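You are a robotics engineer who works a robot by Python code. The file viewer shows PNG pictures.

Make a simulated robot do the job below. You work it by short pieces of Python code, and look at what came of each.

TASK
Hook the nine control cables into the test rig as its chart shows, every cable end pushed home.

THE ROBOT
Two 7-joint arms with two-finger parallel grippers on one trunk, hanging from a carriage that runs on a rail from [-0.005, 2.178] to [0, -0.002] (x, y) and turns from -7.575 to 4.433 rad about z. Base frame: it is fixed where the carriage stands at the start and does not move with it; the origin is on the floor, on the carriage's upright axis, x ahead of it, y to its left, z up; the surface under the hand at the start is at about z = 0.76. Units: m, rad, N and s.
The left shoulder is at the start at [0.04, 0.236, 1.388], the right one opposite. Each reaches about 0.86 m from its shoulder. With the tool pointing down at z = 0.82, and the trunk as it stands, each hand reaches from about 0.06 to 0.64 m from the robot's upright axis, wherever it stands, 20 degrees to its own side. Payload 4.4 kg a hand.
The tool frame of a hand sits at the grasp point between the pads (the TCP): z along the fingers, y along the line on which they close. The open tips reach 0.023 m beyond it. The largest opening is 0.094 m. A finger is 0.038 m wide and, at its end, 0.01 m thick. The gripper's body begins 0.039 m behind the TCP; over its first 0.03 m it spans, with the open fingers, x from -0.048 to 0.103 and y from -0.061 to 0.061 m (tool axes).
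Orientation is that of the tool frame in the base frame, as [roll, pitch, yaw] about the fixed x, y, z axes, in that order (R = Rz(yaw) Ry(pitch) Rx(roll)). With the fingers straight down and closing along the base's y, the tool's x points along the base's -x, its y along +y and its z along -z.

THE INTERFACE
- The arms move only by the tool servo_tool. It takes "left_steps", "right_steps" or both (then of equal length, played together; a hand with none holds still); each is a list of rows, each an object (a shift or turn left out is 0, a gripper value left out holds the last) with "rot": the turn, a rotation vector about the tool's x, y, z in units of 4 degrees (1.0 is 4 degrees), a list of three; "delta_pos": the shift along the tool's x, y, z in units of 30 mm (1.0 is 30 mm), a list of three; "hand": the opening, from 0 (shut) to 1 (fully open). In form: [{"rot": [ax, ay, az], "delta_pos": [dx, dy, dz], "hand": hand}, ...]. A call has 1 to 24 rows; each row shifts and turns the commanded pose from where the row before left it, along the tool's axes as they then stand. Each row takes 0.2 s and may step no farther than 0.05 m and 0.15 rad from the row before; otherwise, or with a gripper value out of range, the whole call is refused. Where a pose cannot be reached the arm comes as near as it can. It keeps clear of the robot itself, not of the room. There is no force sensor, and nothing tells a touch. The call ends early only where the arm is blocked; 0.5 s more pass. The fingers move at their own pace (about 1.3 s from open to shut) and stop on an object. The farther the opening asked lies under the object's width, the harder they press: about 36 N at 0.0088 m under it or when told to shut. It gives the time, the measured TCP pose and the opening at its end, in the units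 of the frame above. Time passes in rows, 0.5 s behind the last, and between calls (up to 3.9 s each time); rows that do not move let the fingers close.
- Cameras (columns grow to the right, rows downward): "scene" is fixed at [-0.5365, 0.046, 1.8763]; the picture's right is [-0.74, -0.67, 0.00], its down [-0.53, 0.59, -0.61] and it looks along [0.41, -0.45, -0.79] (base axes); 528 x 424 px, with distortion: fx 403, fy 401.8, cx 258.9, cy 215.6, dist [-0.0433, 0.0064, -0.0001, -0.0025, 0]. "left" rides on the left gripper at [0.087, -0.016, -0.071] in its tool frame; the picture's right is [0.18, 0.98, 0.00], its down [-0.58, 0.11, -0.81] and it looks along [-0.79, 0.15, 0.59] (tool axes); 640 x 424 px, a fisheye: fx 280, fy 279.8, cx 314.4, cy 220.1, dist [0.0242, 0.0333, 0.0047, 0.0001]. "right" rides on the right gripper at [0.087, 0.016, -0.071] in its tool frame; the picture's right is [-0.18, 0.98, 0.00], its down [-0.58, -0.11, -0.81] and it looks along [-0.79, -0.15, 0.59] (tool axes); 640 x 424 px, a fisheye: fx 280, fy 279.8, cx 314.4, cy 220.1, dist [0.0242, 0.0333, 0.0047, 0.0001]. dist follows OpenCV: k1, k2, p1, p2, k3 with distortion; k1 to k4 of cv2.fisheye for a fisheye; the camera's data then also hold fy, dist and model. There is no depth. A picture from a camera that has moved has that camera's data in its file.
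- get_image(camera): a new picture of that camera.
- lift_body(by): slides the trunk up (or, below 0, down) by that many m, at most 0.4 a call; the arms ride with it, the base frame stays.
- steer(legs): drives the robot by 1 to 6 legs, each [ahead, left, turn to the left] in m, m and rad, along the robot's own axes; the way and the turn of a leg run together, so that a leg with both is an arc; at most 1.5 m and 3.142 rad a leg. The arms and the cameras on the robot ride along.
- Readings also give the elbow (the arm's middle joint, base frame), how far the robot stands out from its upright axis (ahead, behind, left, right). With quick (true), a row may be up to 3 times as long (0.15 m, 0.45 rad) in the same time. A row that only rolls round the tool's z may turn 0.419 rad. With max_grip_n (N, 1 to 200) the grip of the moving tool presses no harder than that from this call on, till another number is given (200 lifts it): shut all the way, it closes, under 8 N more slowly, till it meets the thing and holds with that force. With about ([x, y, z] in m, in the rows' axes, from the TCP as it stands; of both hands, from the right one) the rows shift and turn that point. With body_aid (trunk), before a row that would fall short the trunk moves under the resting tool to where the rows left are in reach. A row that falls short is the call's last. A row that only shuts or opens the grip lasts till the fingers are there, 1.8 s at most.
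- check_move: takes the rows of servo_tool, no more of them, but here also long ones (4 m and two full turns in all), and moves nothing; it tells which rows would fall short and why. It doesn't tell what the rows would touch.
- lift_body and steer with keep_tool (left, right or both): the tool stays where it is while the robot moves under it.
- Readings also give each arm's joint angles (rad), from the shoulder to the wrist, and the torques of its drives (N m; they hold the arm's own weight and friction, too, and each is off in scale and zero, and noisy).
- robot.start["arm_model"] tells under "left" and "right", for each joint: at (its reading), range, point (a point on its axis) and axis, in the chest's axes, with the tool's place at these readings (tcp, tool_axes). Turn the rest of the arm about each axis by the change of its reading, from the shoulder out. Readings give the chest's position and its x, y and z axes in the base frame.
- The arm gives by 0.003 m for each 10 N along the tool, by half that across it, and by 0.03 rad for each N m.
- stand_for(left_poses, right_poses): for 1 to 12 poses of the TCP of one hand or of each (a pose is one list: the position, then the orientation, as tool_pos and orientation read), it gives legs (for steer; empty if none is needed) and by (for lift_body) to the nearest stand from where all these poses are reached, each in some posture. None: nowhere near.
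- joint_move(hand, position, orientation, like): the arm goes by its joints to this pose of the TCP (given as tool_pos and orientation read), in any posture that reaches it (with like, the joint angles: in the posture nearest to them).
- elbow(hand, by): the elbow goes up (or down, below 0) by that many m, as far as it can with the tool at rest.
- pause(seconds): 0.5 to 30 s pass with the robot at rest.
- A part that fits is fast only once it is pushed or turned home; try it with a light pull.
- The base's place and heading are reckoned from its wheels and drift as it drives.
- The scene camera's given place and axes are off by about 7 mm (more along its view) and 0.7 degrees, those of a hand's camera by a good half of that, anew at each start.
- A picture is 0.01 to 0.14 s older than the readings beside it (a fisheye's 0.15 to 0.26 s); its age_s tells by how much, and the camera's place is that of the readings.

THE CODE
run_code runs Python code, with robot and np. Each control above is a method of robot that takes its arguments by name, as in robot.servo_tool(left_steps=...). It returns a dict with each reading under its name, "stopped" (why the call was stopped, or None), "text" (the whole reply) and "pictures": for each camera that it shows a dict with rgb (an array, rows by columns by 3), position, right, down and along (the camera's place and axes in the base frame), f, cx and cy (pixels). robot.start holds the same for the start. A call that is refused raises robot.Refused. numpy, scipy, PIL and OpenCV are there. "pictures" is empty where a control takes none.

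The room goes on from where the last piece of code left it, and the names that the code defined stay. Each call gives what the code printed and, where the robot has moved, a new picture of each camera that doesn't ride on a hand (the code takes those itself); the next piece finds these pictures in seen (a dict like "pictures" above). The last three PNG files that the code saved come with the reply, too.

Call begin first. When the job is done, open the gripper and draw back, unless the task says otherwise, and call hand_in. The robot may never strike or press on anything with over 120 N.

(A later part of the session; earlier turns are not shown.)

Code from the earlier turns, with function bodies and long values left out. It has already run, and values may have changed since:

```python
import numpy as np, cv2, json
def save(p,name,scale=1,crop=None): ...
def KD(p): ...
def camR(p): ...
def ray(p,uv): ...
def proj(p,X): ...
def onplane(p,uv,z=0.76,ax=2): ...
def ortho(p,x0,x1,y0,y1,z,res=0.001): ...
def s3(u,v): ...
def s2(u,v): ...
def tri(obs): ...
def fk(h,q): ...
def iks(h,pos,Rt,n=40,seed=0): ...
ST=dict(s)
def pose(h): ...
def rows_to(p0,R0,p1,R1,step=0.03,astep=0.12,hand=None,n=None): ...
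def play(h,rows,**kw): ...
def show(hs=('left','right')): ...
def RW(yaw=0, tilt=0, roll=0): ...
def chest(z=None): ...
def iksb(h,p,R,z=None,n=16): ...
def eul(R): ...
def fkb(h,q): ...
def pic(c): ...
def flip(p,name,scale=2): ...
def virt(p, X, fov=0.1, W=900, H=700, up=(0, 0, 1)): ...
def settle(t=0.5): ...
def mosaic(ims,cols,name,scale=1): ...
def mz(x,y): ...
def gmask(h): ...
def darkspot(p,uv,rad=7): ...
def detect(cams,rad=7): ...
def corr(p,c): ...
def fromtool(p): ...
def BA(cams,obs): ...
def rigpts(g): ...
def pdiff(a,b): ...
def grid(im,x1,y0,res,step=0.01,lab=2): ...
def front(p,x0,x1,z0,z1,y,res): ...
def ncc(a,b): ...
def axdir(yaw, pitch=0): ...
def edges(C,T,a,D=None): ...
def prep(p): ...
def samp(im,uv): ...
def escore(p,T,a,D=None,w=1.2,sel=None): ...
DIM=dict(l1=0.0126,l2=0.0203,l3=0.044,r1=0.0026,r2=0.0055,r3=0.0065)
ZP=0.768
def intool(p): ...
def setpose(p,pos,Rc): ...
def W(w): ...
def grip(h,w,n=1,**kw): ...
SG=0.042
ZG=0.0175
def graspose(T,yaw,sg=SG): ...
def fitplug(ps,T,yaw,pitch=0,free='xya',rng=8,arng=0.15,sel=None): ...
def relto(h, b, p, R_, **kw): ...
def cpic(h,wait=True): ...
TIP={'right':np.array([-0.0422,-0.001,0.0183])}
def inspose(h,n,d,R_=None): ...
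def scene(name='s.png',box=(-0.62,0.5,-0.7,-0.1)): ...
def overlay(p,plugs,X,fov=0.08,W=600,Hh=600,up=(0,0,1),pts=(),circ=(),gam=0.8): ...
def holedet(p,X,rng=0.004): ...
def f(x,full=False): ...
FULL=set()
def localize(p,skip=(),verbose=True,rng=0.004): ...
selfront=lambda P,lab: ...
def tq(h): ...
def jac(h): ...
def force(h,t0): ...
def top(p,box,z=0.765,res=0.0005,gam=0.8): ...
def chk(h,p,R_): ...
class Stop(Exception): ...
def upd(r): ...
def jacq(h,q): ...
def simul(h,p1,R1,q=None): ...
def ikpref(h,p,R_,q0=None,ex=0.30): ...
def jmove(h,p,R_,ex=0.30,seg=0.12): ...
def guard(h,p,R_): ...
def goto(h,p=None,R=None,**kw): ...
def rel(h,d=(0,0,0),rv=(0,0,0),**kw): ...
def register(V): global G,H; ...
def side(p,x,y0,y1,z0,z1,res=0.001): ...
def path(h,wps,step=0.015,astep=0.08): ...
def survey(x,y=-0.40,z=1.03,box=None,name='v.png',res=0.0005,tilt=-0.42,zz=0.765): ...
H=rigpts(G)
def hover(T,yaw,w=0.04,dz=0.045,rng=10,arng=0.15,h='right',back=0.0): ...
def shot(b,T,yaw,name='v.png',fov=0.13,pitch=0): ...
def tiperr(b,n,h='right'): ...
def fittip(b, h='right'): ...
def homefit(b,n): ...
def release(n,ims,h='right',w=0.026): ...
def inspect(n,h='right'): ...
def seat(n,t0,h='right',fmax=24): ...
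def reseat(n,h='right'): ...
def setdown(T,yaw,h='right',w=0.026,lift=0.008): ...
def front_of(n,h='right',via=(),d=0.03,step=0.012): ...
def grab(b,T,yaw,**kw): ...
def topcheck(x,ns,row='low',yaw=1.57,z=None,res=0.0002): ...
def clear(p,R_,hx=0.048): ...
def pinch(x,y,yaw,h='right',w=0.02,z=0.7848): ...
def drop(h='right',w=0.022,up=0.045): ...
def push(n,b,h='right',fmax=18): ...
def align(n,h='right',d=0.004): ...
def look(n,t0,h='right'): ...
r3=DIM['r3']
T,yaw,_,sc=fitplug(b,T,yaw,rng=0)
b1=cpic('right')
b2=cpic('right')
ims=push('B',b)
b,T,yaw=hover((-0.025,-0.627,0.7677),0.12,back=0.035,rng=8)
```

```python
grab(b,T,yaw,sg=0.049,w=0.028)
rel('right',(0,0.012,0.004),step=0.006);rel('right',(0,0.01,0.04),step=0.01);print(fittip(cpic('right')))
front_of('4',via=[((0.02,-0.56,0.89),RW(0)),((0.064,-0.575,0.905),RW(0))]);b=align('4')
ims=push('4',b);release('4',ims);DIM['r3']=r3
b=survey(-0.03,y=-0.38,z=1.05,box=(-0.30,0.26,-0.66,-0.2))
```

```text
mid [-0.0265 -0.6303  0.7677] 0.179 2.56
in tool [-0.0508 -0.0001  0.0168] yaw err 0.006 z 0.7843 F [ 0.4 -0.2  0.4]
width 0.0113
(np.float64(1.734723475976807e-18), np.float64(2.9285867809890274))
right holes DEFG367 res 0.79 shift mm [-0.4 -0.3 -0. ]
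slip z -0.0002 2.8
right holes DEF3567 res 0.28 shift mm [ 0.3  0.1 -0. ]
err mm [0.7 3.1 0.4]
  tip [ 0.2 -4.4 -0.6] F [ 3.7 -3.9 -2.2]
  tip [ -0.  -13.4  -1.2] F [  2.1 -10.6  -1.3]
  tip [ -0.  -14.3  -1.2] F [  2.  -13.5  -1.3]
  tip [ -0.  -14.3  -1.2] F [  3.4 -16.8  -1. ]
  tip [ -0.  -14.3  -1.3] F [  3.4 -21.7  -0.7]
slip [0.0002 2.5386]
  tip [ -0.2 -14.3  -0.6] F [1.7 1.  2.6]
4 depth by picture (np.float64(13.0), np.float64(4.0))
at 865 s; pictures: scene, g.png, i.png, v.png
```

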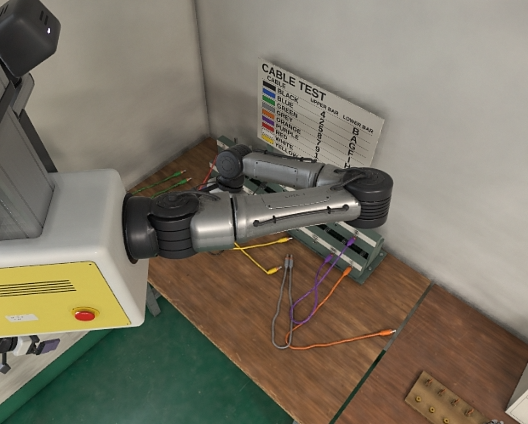

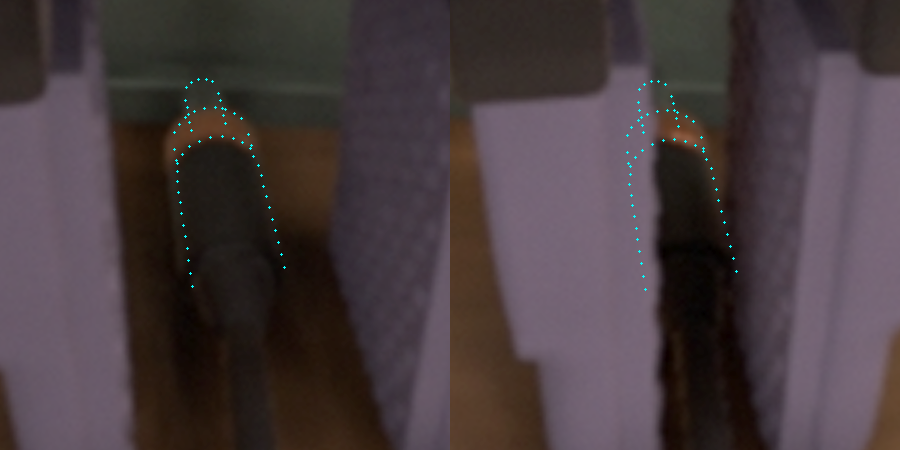

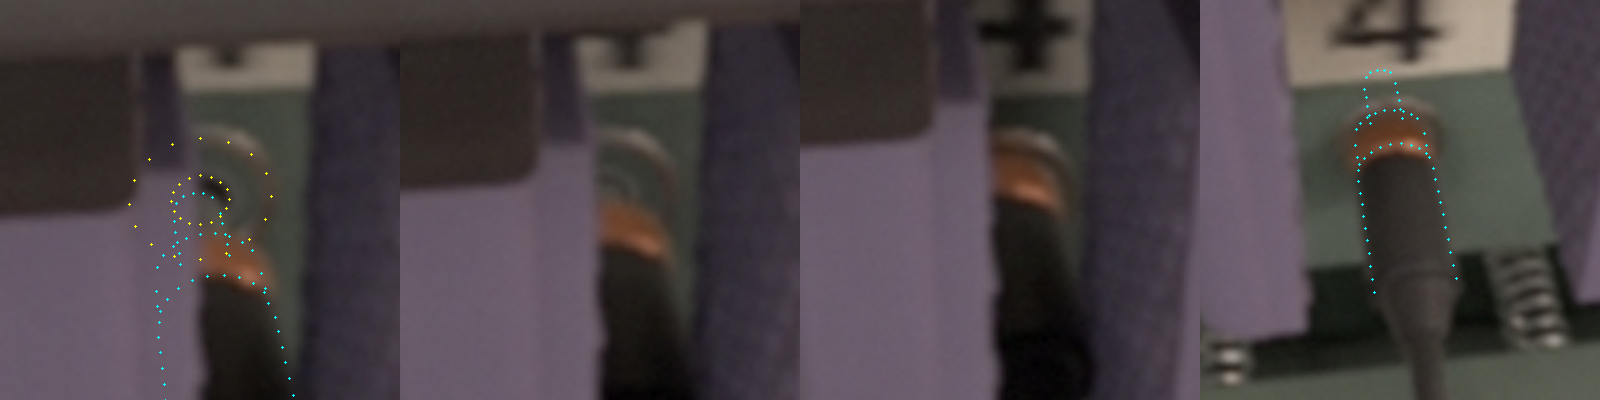

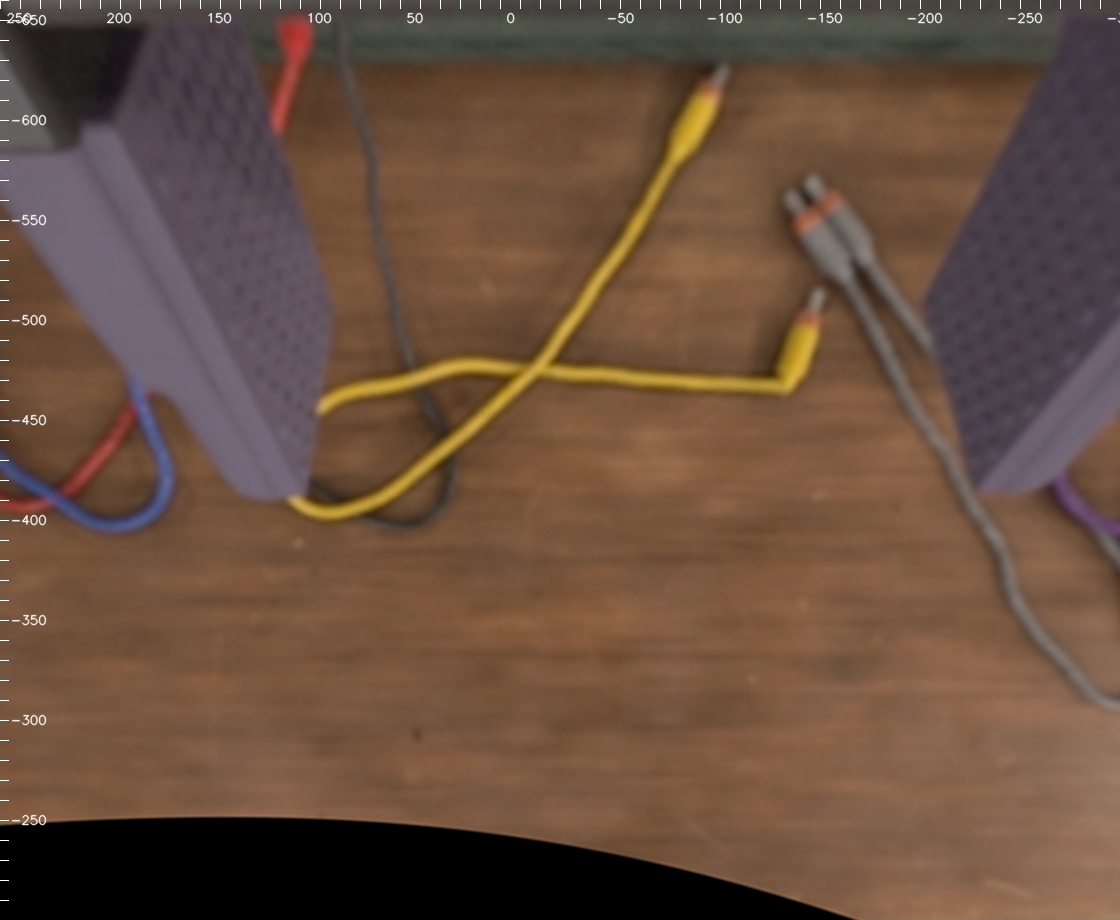

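```python
goto('right',(-0.06,-0.53,0.92),RW(-0.4),hand=W(0.04))
b,T,yaw=hover((-0.098,-0.623),-0.5,back=0.035,rng=8);shot(b,T,yaw,'w.png')
def clear(p,R_):
    C=np.array([[x,y,-0.045] for x in(-0.048,) for y in(-0.017,0.017)]+[[x,y,-0.039] for x in(-0.026,0.026) for y in(-0.051,0.051)])@R_.T+p
    return round(C[:,1].min()-H['E'][1],4)
print([(sg,clear(*graspose(T,yaw,sg))) for sg in (0.042,0.046,0.05)])
```

```text
plug [-0.1001 -0.6245  0.768 ] -0.525 score 4.07
[(0.042, np.float64(-0.0015)), (0.046, np.float64(0.002)), (0.05, np.float64(0.0054))]
at 870 s; pictures: scene, w.png
```

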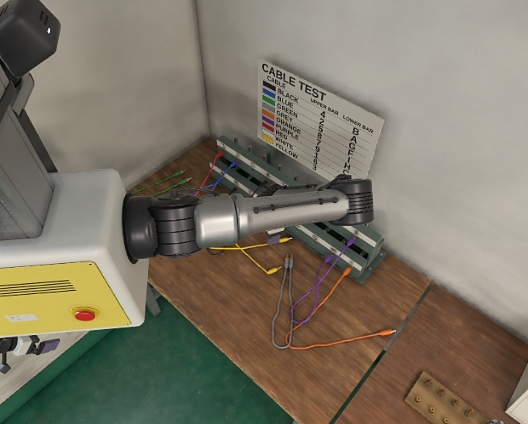

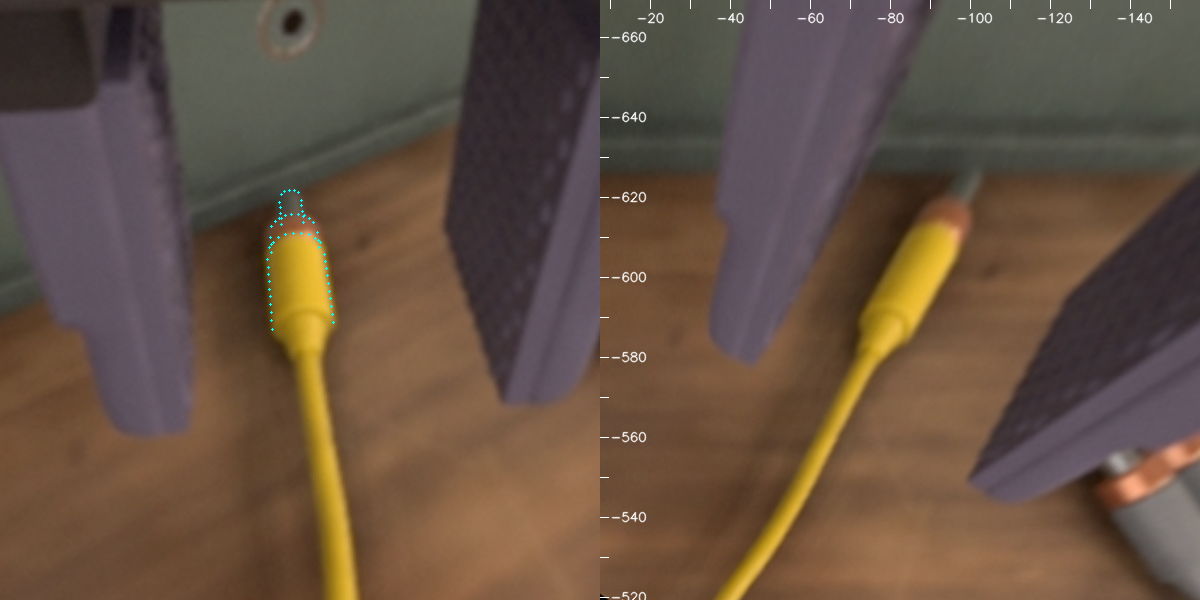

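```python
grab(b,T,yaw,sg=0.049,w=0.028)
rel('right',(0.005,0.012,0.004),step=0.006);rel('right',(0.005,0.01,0.035),step=0.01)
front_of('E');b=align('E')
ims=push('E',b);release('E',ims)
b=survey(-0.08,y=-0.38,z=1.05,box=(-0.36,0.20,-0.66,-0.2))
```

```text
mid [-0.1011 -0.6242  0.768 ] -0.534 3.58
in tool [-0.048   0.0013  0.0163] yaw err 0.005 z 0.7845 F [-0.3  0.7  0.7]
width 0.0118
right holes DG3 res 0.05 shift mm [ 0.1 -0.5  0.1]
slip z -0.0002 2.86
right holes DFG38 res 0.3 shift mm [-0.4 -0.1 -0.7]
err mm [ 0.3  3.1 -0.5]
  tip [ 0.2 -4.6 -1.4] F [ 0.4 -3.3  0.8]
  tip [ -0.1 -11.6  -1.1] F [  1.  -12.8   1.1]
  tip [ -0.1 -12.5  -1.2] F [  0.8 -15.1   0.3]
  tip [ -0.1 -12.5  -1.2] F [ -0.6 -19.9  -0.8]
  tip [ -0.1 -12.9  -1.4] F [  3.2 -26.3  -6.1]
slip [-0.0006  2.6808]
  tip [ -0.1 -12.9  -1.1] F [ 1.  -5.8 -1.8]
E depth by picture (np.float64(13.0), np.float64(4.24))
Traceback (most recent call last):
  File "code104", line 6, in <module>
    b=survey(-0.08,y=-0.38,z=1.05,box=(-0.36,0.20,-0.66,-0.2))
  File "code53", line 4, in survey
    goto('right',(x,y,z),RW(0,tilt),hand=1.0);b=cpic('right')
    ~~~~^^^^^^^^^^^^^^^^^^^^^^^^^^^^^^^^^^^^^
  File "code43", line 24, in goto
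    if e>0.008: raise Stop(f'fell short by {e:.3f}: '+r['text'][:300])
                ^^^^^^^^^^^^^^^^^^^^^^^^^^^^^^^^^^^^^^^^^^^^^^^^^^^^^^
Stop: fell short by 0.025: t: 903.7
left_tool_pos: [0.2385, 0.1224, 0.7286]
left_orientation: [-3.141, 0.744, 1.512]
left_grip_width: 0.0942
left_joint angles: [-0.955, 0.234, 0.117, 1.991, 1.159, -0.759, -1.491]
left_joint torques: [-7.34, 2.12, 2.29, 5.26, 0.7, -0.02, -0.04]
left_elbow: [0.0403, 0.4047, 1.0358]
right_tool_p
at 904 s; pictures: scene, g.png, i.png
```

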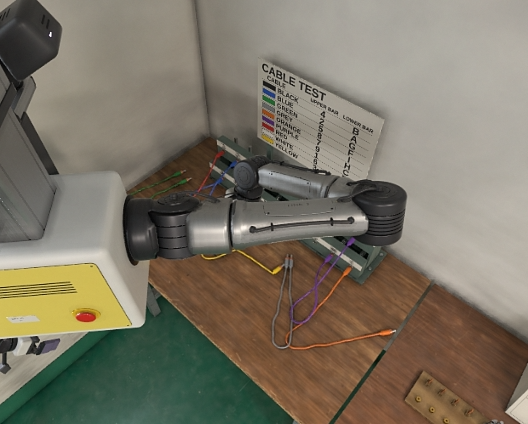

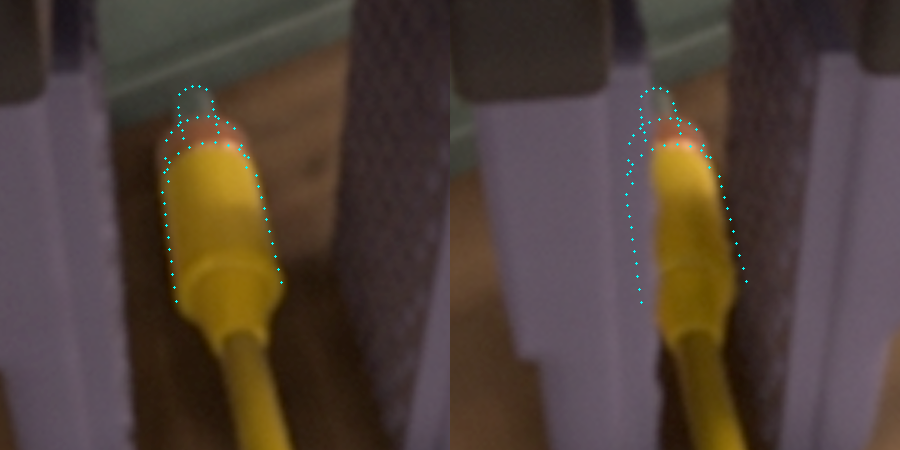

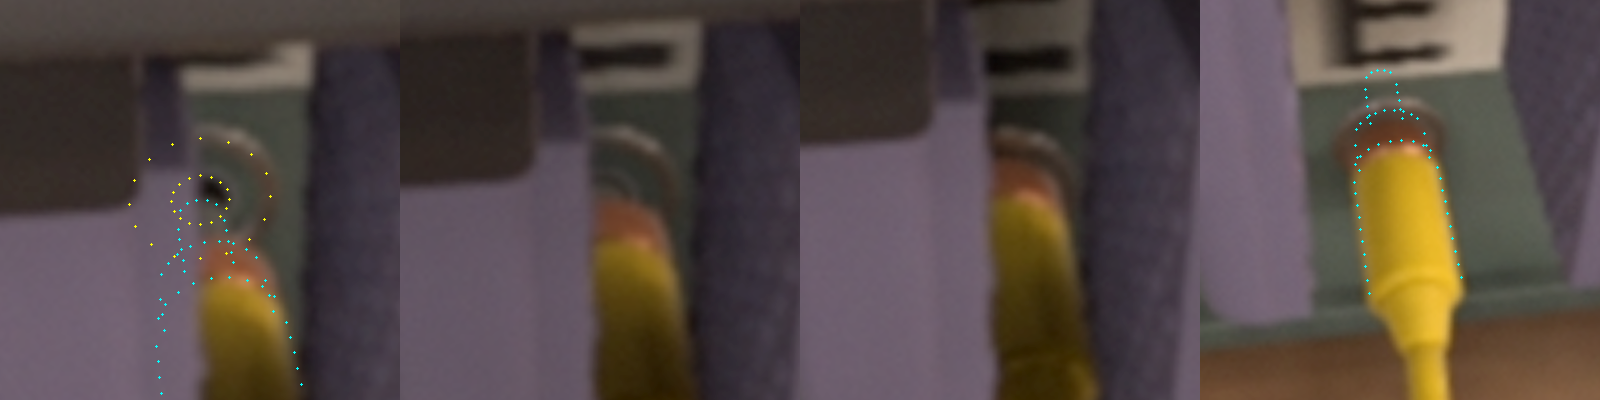

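```python
show(['right']);goto('right',(0.02,-0.45,1.03),RW(0,-0.2));upd(robot.lift_body(by=0.06));upd(robot.steer(legs=[[0,0,-0.35]]));show()
b=survey(-0.08,y=-0.40,z=1.04,box=(-0.36,0.20,-0.66,-0.2))
```

```text
right [-0.0769 -0.4008  1.0357] [ 3.141 -0.38   1.568] w 0.0942 q [ 1.03   1.707 -1.428  2.513  1.684 -1.258  1.58 ] elb [-0.3868 -0.4706  1.2846]
t 903.7 base [-0.0046, 0.0014, -0.73] chest [0.0003, 0.0009, 1.2704] out [0.314, 0.312, 0.402, 0.681]
left [0.265  0.0313 0.7883] [-3.138  0.743  1.155] w 0.0942 q [-0.948  0.232  0.115  1.976  1.164 -0.756 -1.501] elb [0.1752 0.3612 1.0976]
right [-0.1399 -0.4281  1.0921] [ 3.14 -0.2   1.21] w 0.0942 q [ 1.11   1.388 -1.367  2.358  1.532 -1.405  1.789] elb [-0.4684 -0.3911  1.2983]
t 907.7 base [0.0045, 0.003, -1.087] chest [0.0007, 0.0018, 1.3352] out [0.395, 0.311, 0.402, 0.668]
at 909 s; pictures: scene, v.png
```

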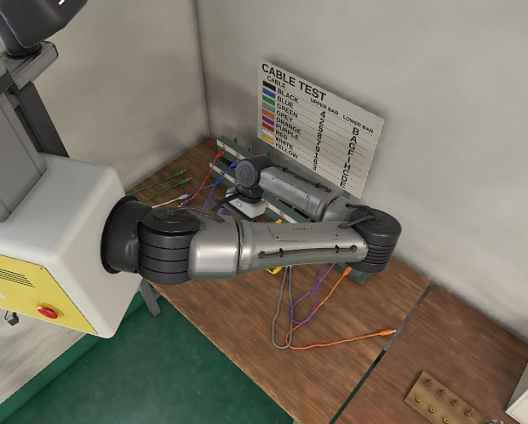

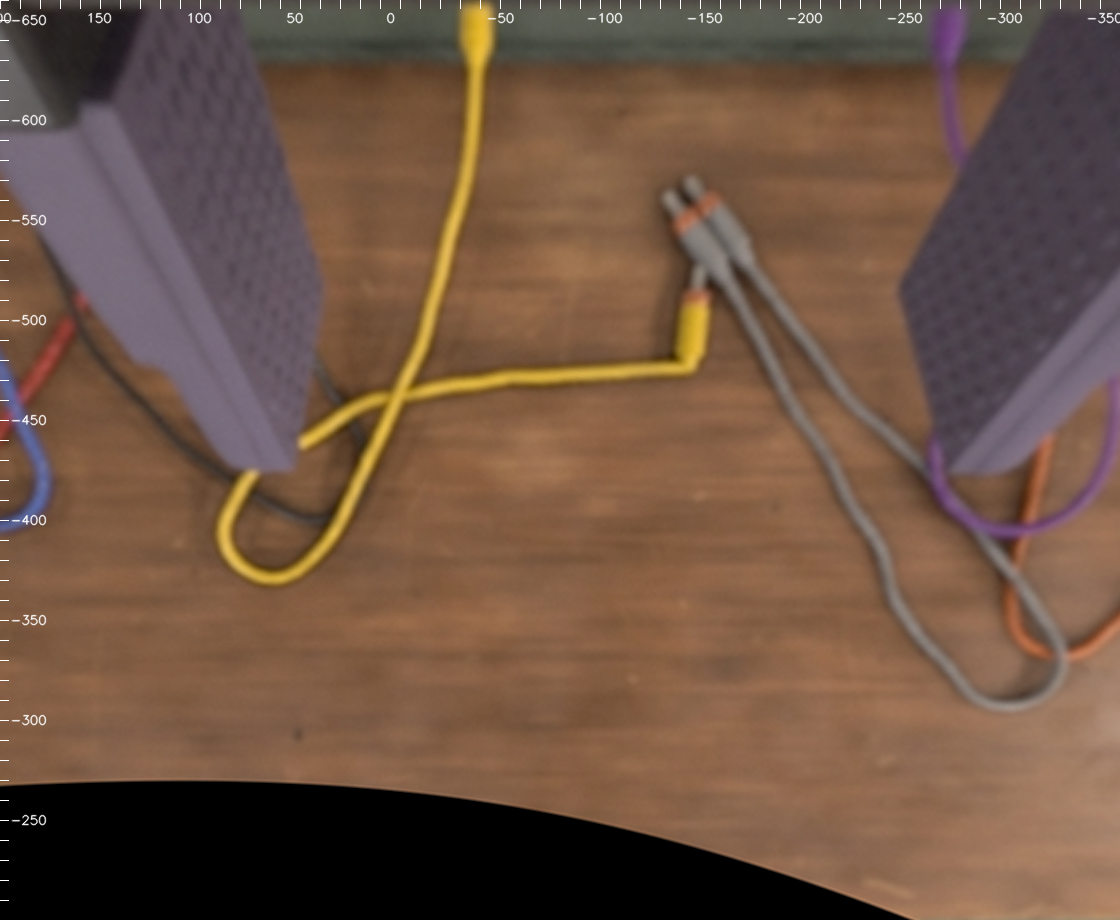

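```python
goto('right',(-0.24,-0.36,0.88),RW(0.3),hand=W(0.03));b=cpic('right');save(top(b,(-0.34,-0.14,-0.48,-0.28),0.765,0.0004),'w.png')
```

```text
at 912 s; pictures: scene, w.png
```

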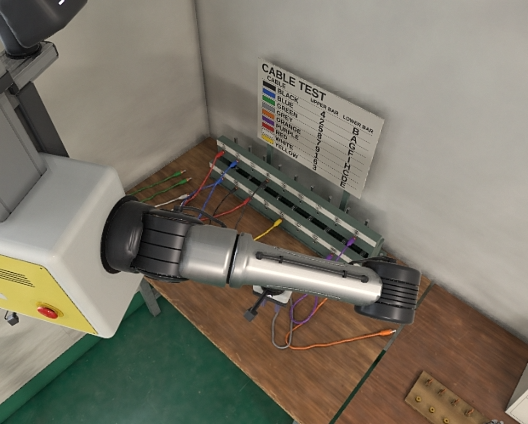

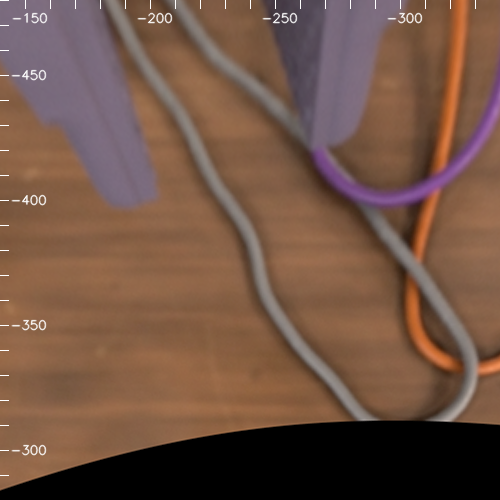

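```python
pinch(-0.227,-0.406,0.54);rel('right',(0,0,0.002))
path('right',[((-0.245,-0.36,0.787),RW(0.5)),((-0.235,-0.30,0.787),RW(0.35)),((-0.22,-0.30,0.7858),RW(0.3))],step=0.008);drop(up=0.07)
b=survey(-0.17,y=-0.36,z=1.0,box=(-0.40,0.06,-0.62,-0.2));show(['right'])
```

```text
pinch width 0.004
right [-0.1709 -0.3621  0.9997] [ 3.136 -0.421  1.571] w 0.094 q [ 0.848  1.374 -1.459  2.316  1.484 -1.292  1.375] elb [-0.4727 -0.3792  1.265 ]
t 925.6 base [0.0045, 0.003, -1.087] chest [-0.0003, 0.0018, 1.3338] out [0.366, 0.311, 0.403, 0.666]
at 926 s; pictures: scene, v.png
```

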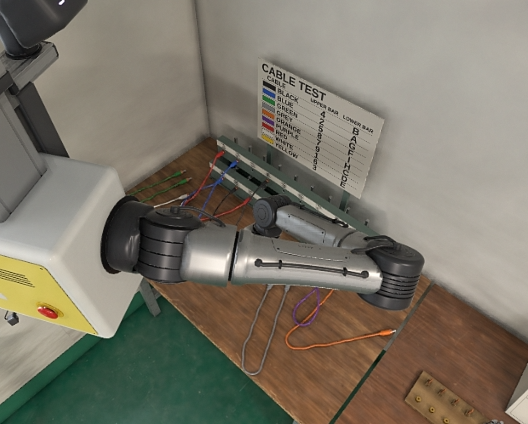

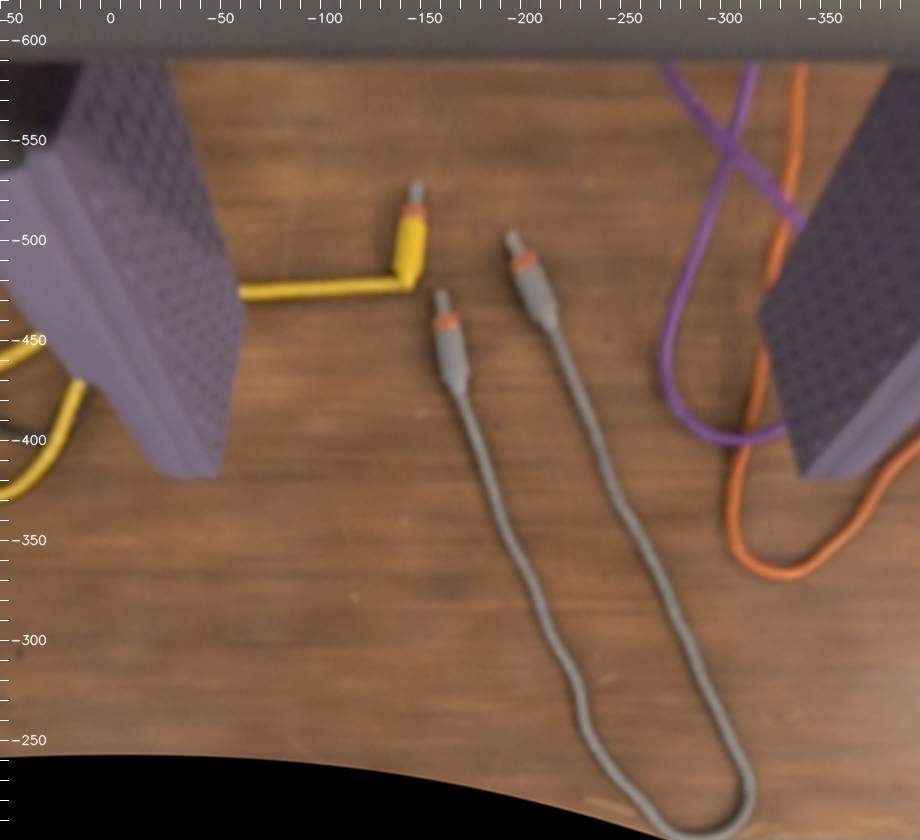

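```python
b,T,yaw=hover((-0.146,-0.527),-0.1,back=0.0,rng=6);shot(b,T,yaw,'w.png')
grab(b,T,yaw,sg=0.0275,w=0.024)
rel('right',(0,0,0.04),step=0.01);print(fittip(cpic('right')))
path('right',[((-0.09,-0.50,0.90),RW(0)),((0.0,-0.50,0.935),RW(0))],step=0.012);a1=cpic('left')
path('right',[((0.10,-0.53,0.935),RW(0))],step=0.012);a2=cpic('left');b2=cpic('right');show(['right'])
mosaic([overlay(a1,[],(0.03,-0.5,0.82),0.4,640,424),overlay(a2,[],(0.03,-0.5,0.82),0.4,640,424),b2],3,'v.png')
```

```text
plug [-0.1492 -0.525   0.768 ] -0.127 score 4.19
mid [-0.1482 -0.5253  0.768 ] -0.102 2.68
in tool [-0.0319  0.0003  0.0202] yaw err 0.0 z 0.7882 F [ 0.8 -1.  -6.4]
width 0.0118
(np.float64(-0.0009999999999999987), np.float64(1.7340579712240811))
right [ 0.0995 -0.5299  0.9327] [-3.139 -0.003  1.572] w 0.0117 q [ 1.011  0.574 -1.428  1.574  1.105 -1.41   1.484] elb [-0.2168 -0.476   1.1627]
t 946.5 base [0.0045, 0.003, -1.087] chest [0.0008, 0.0014, 1.3346] out [0.571, 0.311, 0.403, 0.486]
at 946 s; pictures: scene, w.png, g.png, v.png
```

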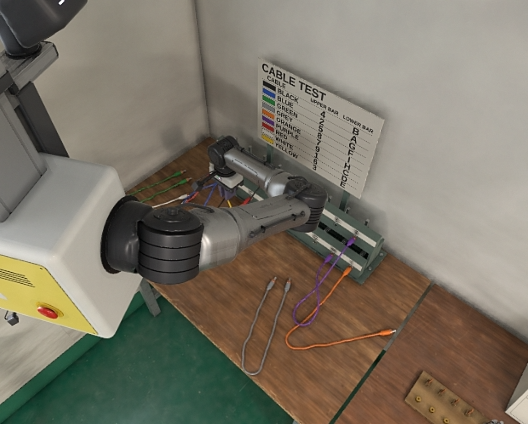

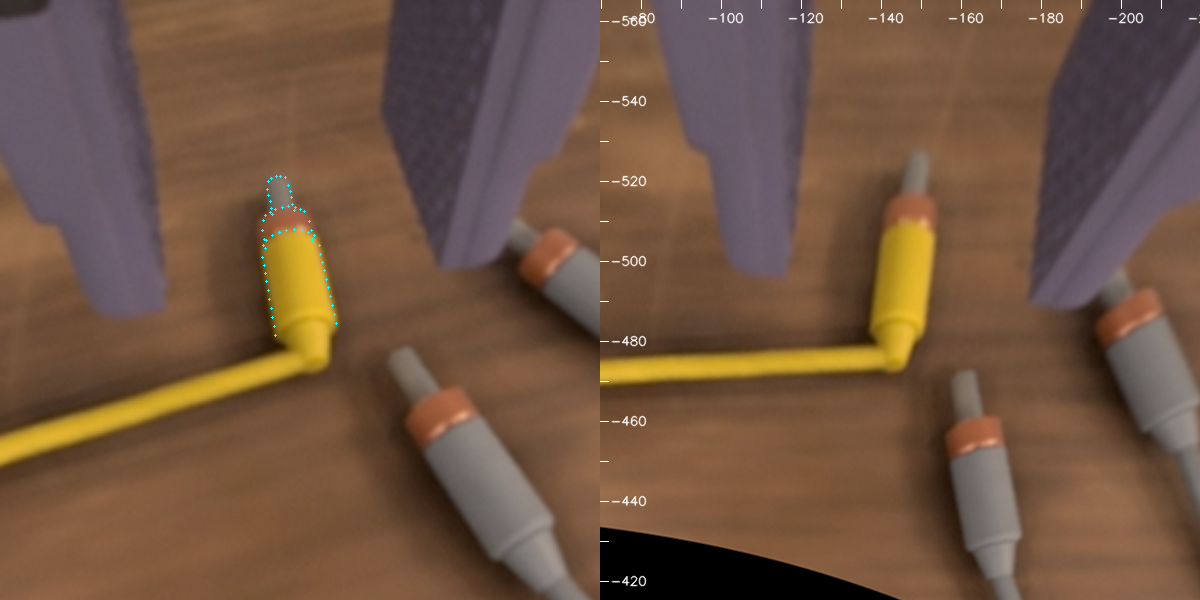

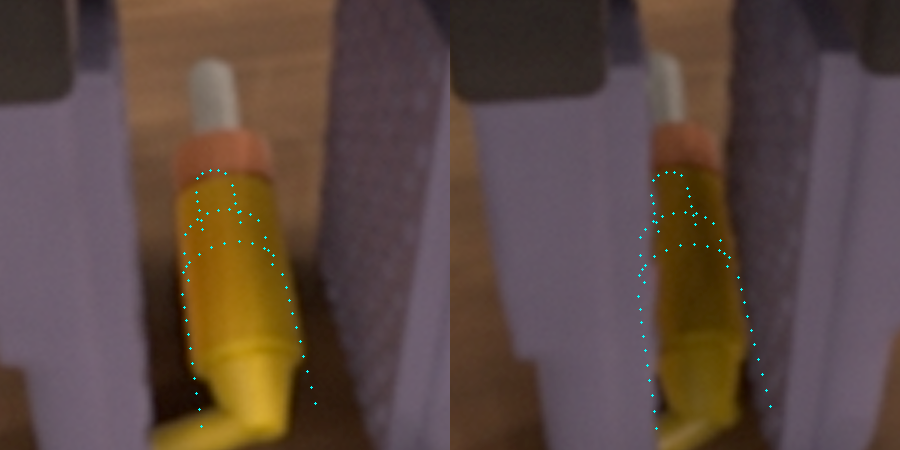

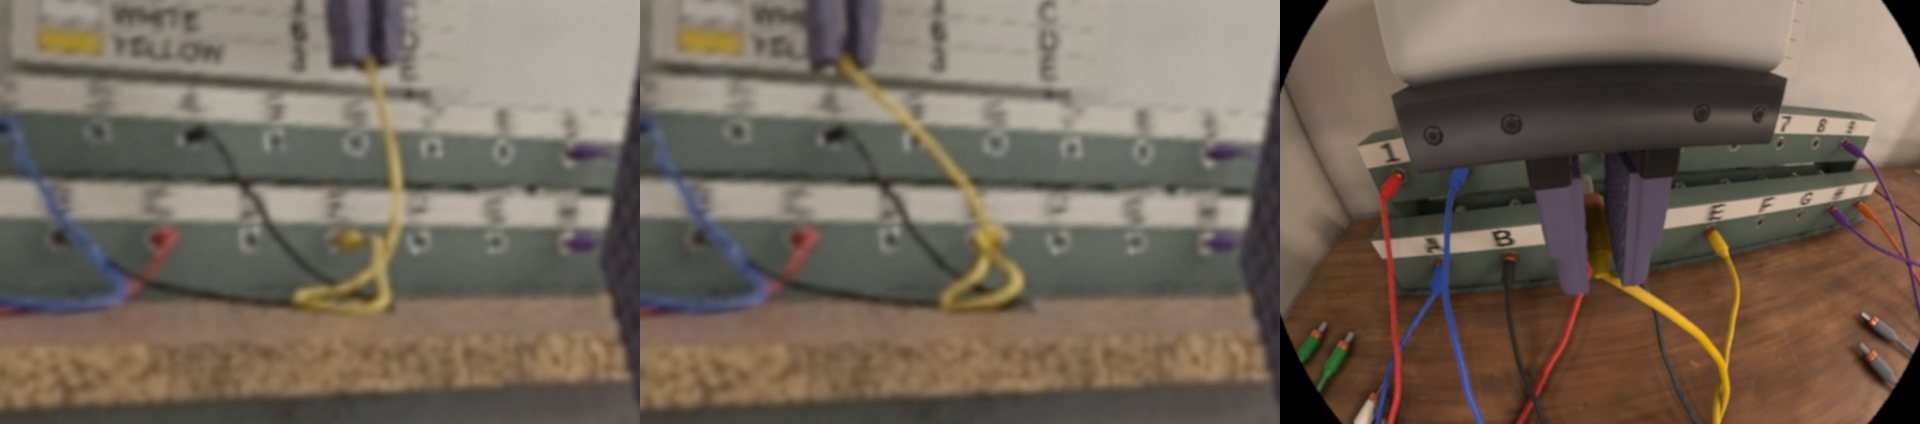

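```python
path('right',[((0.0,-0.50,0.935),RW(0)),((-0.09,-0.52,0.88),RW(-0.4)),((-0.135,-0.555,0.80),RW(-0.85))],step=0.012);b=cpic('right')
relto('right',b,(-0.135,-0.555,0.788),RW(-0.85),step=0.004);b1=cpic('right');grip('right',0.023,2);settle(1);b2=cpic('right')
mosaic([overlay(intool(q),[],(-0.01,0,0.018),0.10,600,500,(0,0,-1)) for q in (b1,b2)],2,'v.png')
```

```text
at 957 s; pictures: scene, v.png
```

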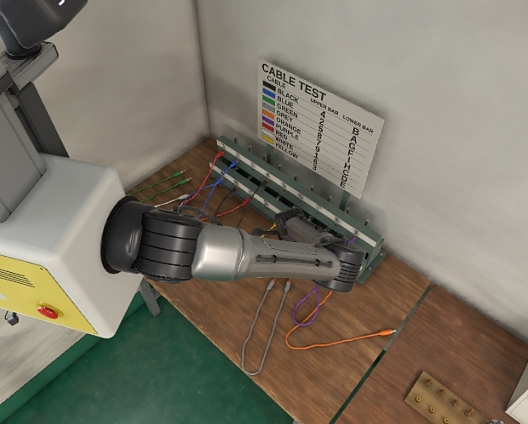

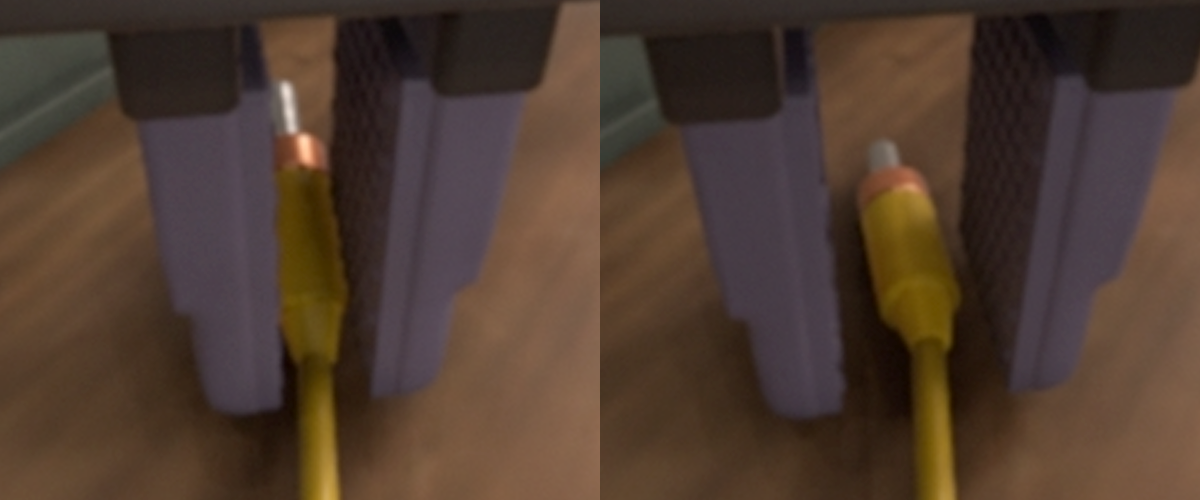

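```python
def final(b,T,yaw,sg=SG,h='right',roll=0):
    t0=tq(h);R_=RW(yaw,0,roll);p=T-R_@np.array([-sg,0,ZG]);relto(h,b,p,R_,step=0.003);b=cpic(h);F=force(h,t0)
    T3,yaw3,_,sc=fitplug(b,T,yaw,rng=2,arng=0);tt=b['tR'].T@(T3-b['tp']);print('in tool',tt,'yaw err',round(yaw3-yaw,3),'z',b['tp'][2].round(4),'F',F.round(1),'score',round(sc,2))
    _,_,pt,sc2=fitplug(b,T3+[0,0,0.008],yaw3,0.2,free='xyzap',rng=0);print('alt pitch',round(pt,2),round(sc2,2))
    im=overlay(intool(b),[(tt,b['tR'].T@axdir(yaw3))],(-0.02,0,0.018),0.06,450,450,(0,0,-1))
    if abs(tt[0]+sg)>0.004 or (pt>0.12 and sc2>sc): save(im,'g.png');raise Stop('plug not flat or not where expected')
    grip(h,0,2);b2=cpic(h);wd=ST[h+'_grip_width'];TIP[h]=np.array([tt[0],0,tt[2]+0.0005]);sl=fittip(b2,h);print('width',wd,'slip',np.round(sl,4))
    mosaic([im,overlay(intool(b2),[(TIP[h],np.array([-1.,0,0]))],(-0.02,0,0.018),0.06,450,450,(0,0,-1))],2,'g.png')
    if not 0.0095<wd<0.0135 or sl[1]<2.2 or abs(sl[0])>0.0025: raise Stop('odd grip')
def grab(b,T,yaw,w=0.026,h='right',sg=SG):
    p,R_=graspose(T,yaw,sg);relto(h,b,p+[0,0,0.025],R_,hand=W(w));settle();rel(h,(0,0,-0.015),step=0.006);b=cpic(h)
    T2,yaw2,_,sc=fitplug(b,T,yaw,rng=2,arng=0);print('mid',T2,round(yaw2,3),round(sc,2))
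    if np.linalg.norm(T2-T)>0.005 or abs(yaw2-yaw)>0.12: save(overlay(b,[(T2,axdir(yaw2))],T2,0.1),'g.png');raise Stop('plug moved or misfit')
    final(b,T2,yaw2,sg,h)
T=b2['tp']+b2['tR']@np.array([-0.040,0,0.02]);T[2]=ZP;T,yaw,_,sc=fitplug(b2,T,-0.85,rng=6,arng=0.075);print(T,yaw,sc,b2['tR'].T@(T-b2['tp']))
final(b2,T,yaw)
rel('right',(0.005,0.01,0.04),step=0.01)
front_of('3',via=[((-0.07,-0.52,0.91),RW(-0.3)),((0.02,-0.53,0.935),RW(0)),((0.12,-0.55,0.93),RW(0)),((0.134,-0.58,0.906),RW(0))]);b=align('3');flip(b,'v.png',1.5)
```

```text
[-0.1664 -0.5825  0.768 ] -0.8267625525149307 3.3691923963788333 [-0.042  -0.0007  0.0204]
in tool [-0.0421  0.0002  0.0176] yaw err -0.002 z 0.7855 F [-0.  -0.3 -0. ] score 3.54
alt pitch -0.15 3.2
width 0.0115 slip [-0.0006  3.0197]
right holes DF56 res 0.12 shift mm [-0.2  0.3  0.6]
slip z -0.0006 2.62
right holes D56 res 0.11 shift mm [-0.3  0.4  0.4]
err mm [0.2 3.9 0.6]
at 972 s; pictures: scene, g.png, v.png
```

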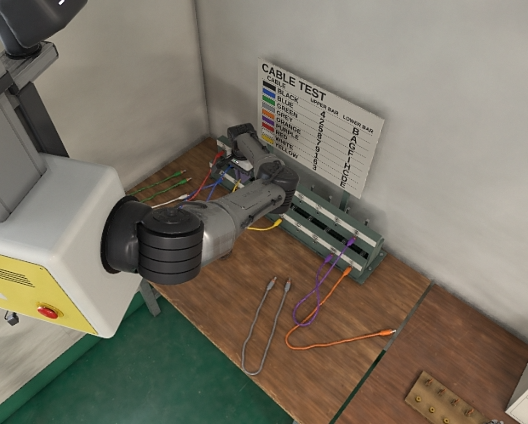

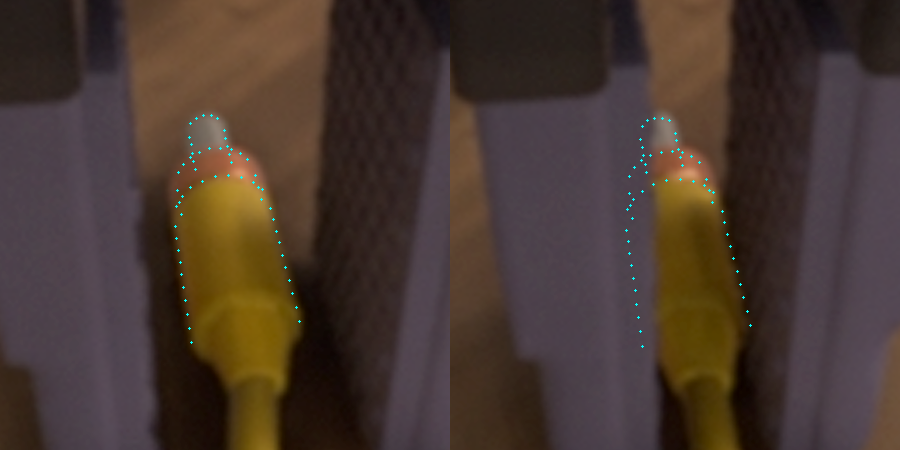

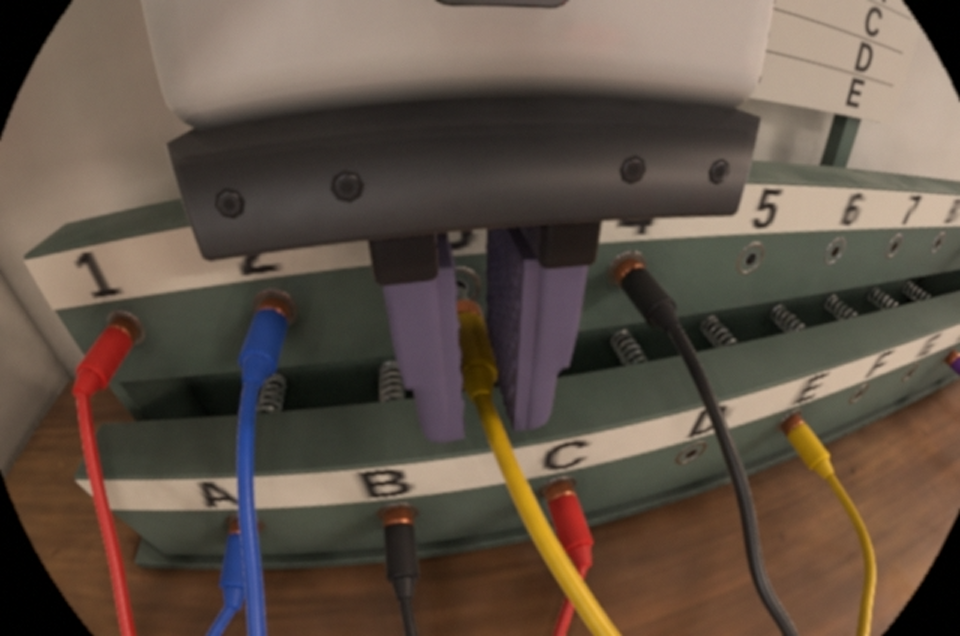

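```python
ims=push('3',b);release('3',ims)
b=survey(0.0,y=-0.40,z=1.04,box=(-0.28,0.28,-0.66,-0.2))
upd(robot.steer(legs=[[0,0,0.35]]))
b=survey(0.30,y=-0.36,z=1.02,box=(0.1,0.5,-0.66,-0.18),name='w.png');show()
```

```text
tip [-0.1 -6.7 -0.3] F [ 1.4 -3.1 -0.7]
  tip [  0.1 -13.3  -0.2] F [  6.3 -16.2  -5. ]
  tip [ -0.  -13.5  -0.2] F [  5.5 -18.8  -4.7]
slip [0.0008 2.1618]
  tip [  0.  -13.3  -0. ] F [ 1.5 -3.7  1.5]
3 depth by picture (np.float64(13.6), np.float64(4.17))
left [0.239  0.1207 0.7875] [-3.139  0.745  1.504] w 0.0942 q [-0.949  0.232  0.115  1.977  1.164 -0.756 -1.501] elb [0.0443 0.401  1.0965]
right [ 0.303  -0.3604  1.0208] [-3.141 -0.417  1.568] w 0.094 q [ 1.026  0.503 -1.281  1.682  1.492 -1.48   1.923] elb [-0.0139 -0.5125  1.1665]
t 990.6 base [-0.0015, 0.0057, -0.742] chest [-0.0001, 0.003, 1.3339] out [0.572, 0.311, 0.403, 0.464]
at 991 s; pictures: scene, i.png, v.png, w.png
```

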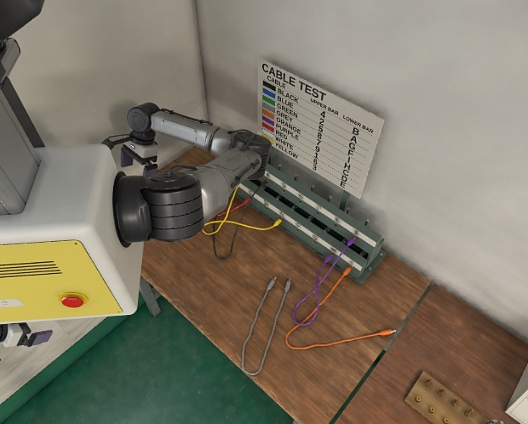

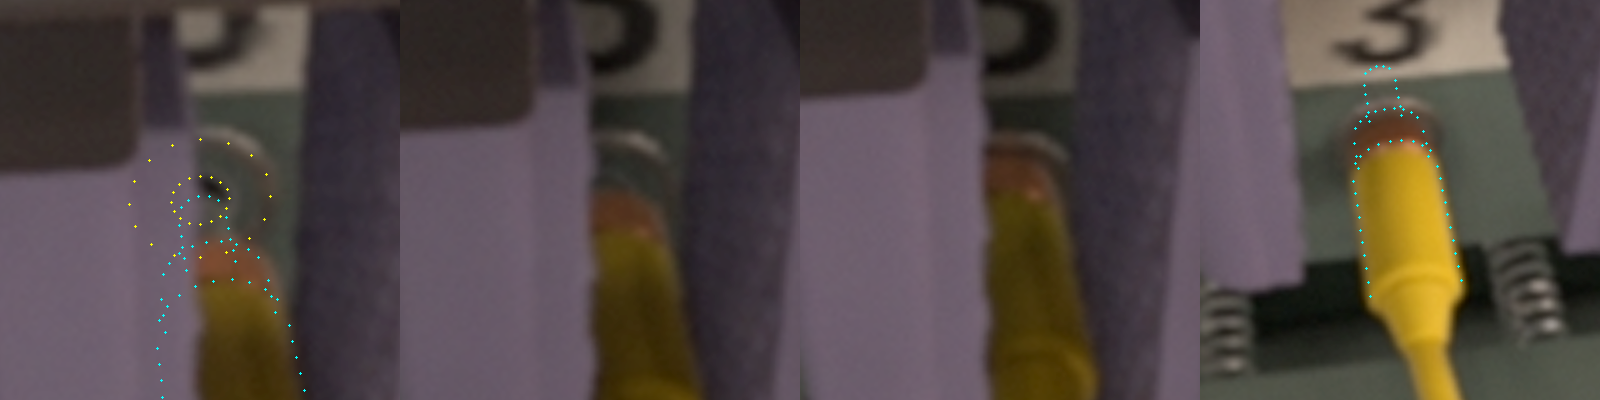

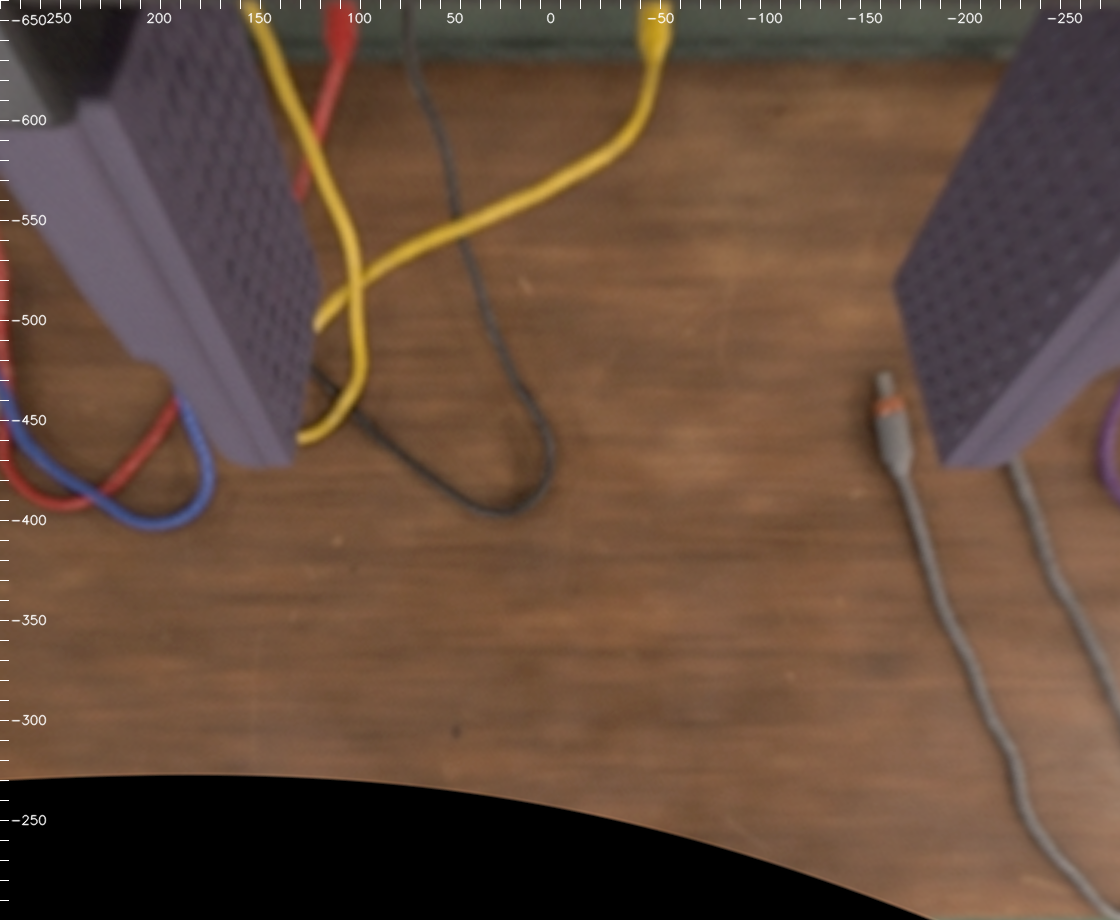

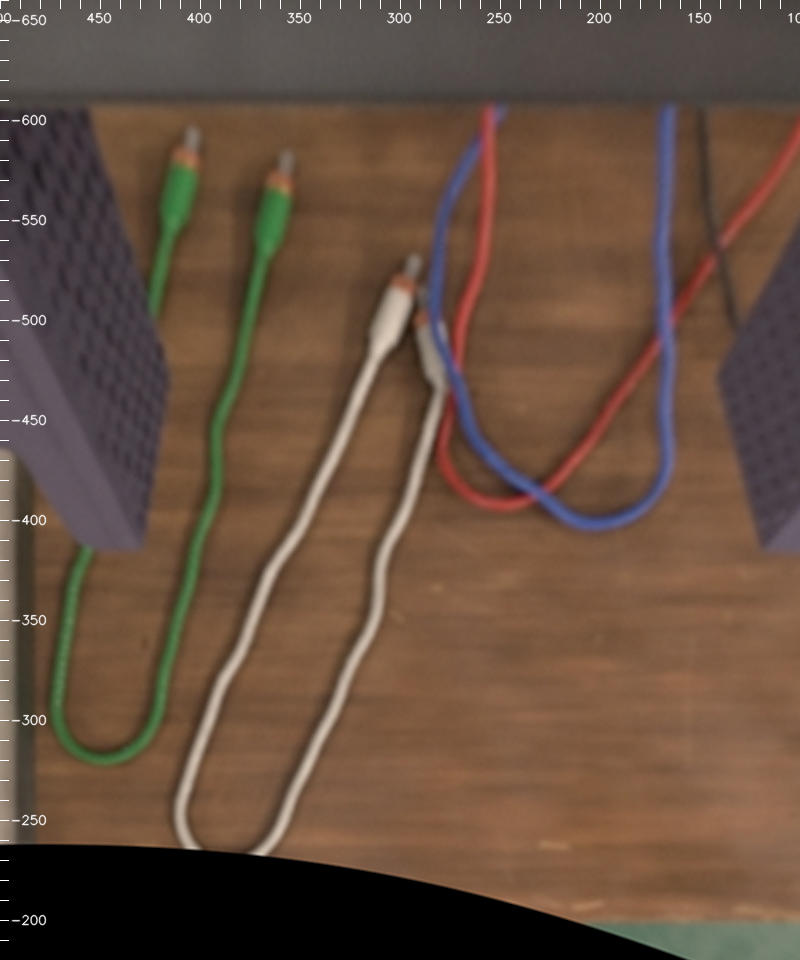

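```python
upd(robot.lift_body(by=0.09));upd(robot.steer(legs=[[0,0,-0.85]]));show()
goto('right',(-0.33,-0.42,1.0),RW(0));
jmove('left',(0.22,-0.16,0.93),RW(-0.4,0.3));jmove('left',(0.12,-0.30,0.96),RW(0,0));jmove('left',(-0.05,-0.42,0.95),RW(0,0));show()
```

```text
left [ 0.2429 -0.1111  0.8786] [-3.139  0.744  0.604] w 0.0942 q [-0.949  0.232  0.115  1.977  1.166 -0.757 -1.501] elb [0.339  0.2165 1.1878]
right [-0.0953 -0.4606  1.1104] [ 3.14  -0.419  0.671] w 0.094 q [ 1.035  0.504 -1.293  1.682  1.499 -1.47   1.922] elb [-0.4123 -0.3097  1.2542]
t 995.0 base [-0.0008, 0.0068, -1.638] chest [0.0006, 0.001, 1.4251] out [0.573, 0.311, 0.403, 0.464]
Traceback (most recent call last):
  File "code112", line 4, in <module>
    jmove('left',(0.22,-0.16,0.93),RW(-0.4,0.3));jmove('left',(0.12,-0.30,0.96),RW(0,0));jmove('left',(-0.05,-0.42,0.95),RW(0,0));show()
    ~~~~~^^^^^^^^^^^^^^^^^^^^^^^^^^^^^^^^^^^^^^^
  File "code43", line 15, in jmove
    upd(robot.joint_move(hand=h,position=list(map(float,pt)),orientation=eul(Rt),like=list(map(float,q))))
        ~~~~~~~~~~~~~~~~^^^^^^^^^^^^^^^^^^^^^^^^^^^^^^^^^^^^^^^^^^^^^^^^^^^^^^^^^^^^^^^^^^^^^^^^^^^^^^^^^
Refused: it found no way there; nothing moved
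at 999 s; pictures: scene
```

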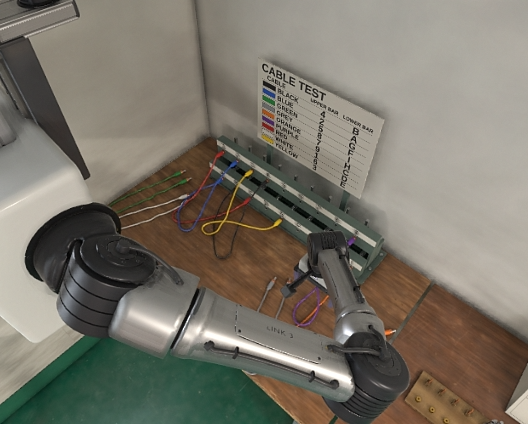

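```python
import inspect
show()
print(FULL)
```

```text
left [ 0.2322 -0.1349  0.9042] [-3.104  0.524  0.904] w 0.0942 q [-0.909 -0.049  0.213  2.169  0.632 -0.977 -1.037] elb [0.2384 0.2214 1.1719]
right [-0.3278 -0.4186  0.9991] [-3.139  0.002  1.57 ] w 0.094 q [ 0.927  0.953 -1.485  1.805  1.089 -1.239  0.85 ] elb [-0.5371 -0.197   1.2818]
t 998.7 base [-0.0008, 0.0068, -1.638] chest [-0.0004, 0.0007, 1.4255] out [0.496, 0.31, 0.353, 0.594]
{'1', 'C', '3', '9', 'E', 'H', '4', 'A', 'B', 'I', '2'}
at 999 s; pictures: none, as the robot has not moved
```

```python
b=pic('scene');save(cv2.resize(b['rgb'],None,fx=2,fy=2),'s.png')
b=survey(-0.2,name='v.png')
print(SG,ZG,TIP)
```

```text
0.042 0.0175 {'right': array([-0.0429,  0.    ,  0.0181])}
at 1001 s; pictures: scene, s.png, v.png
```

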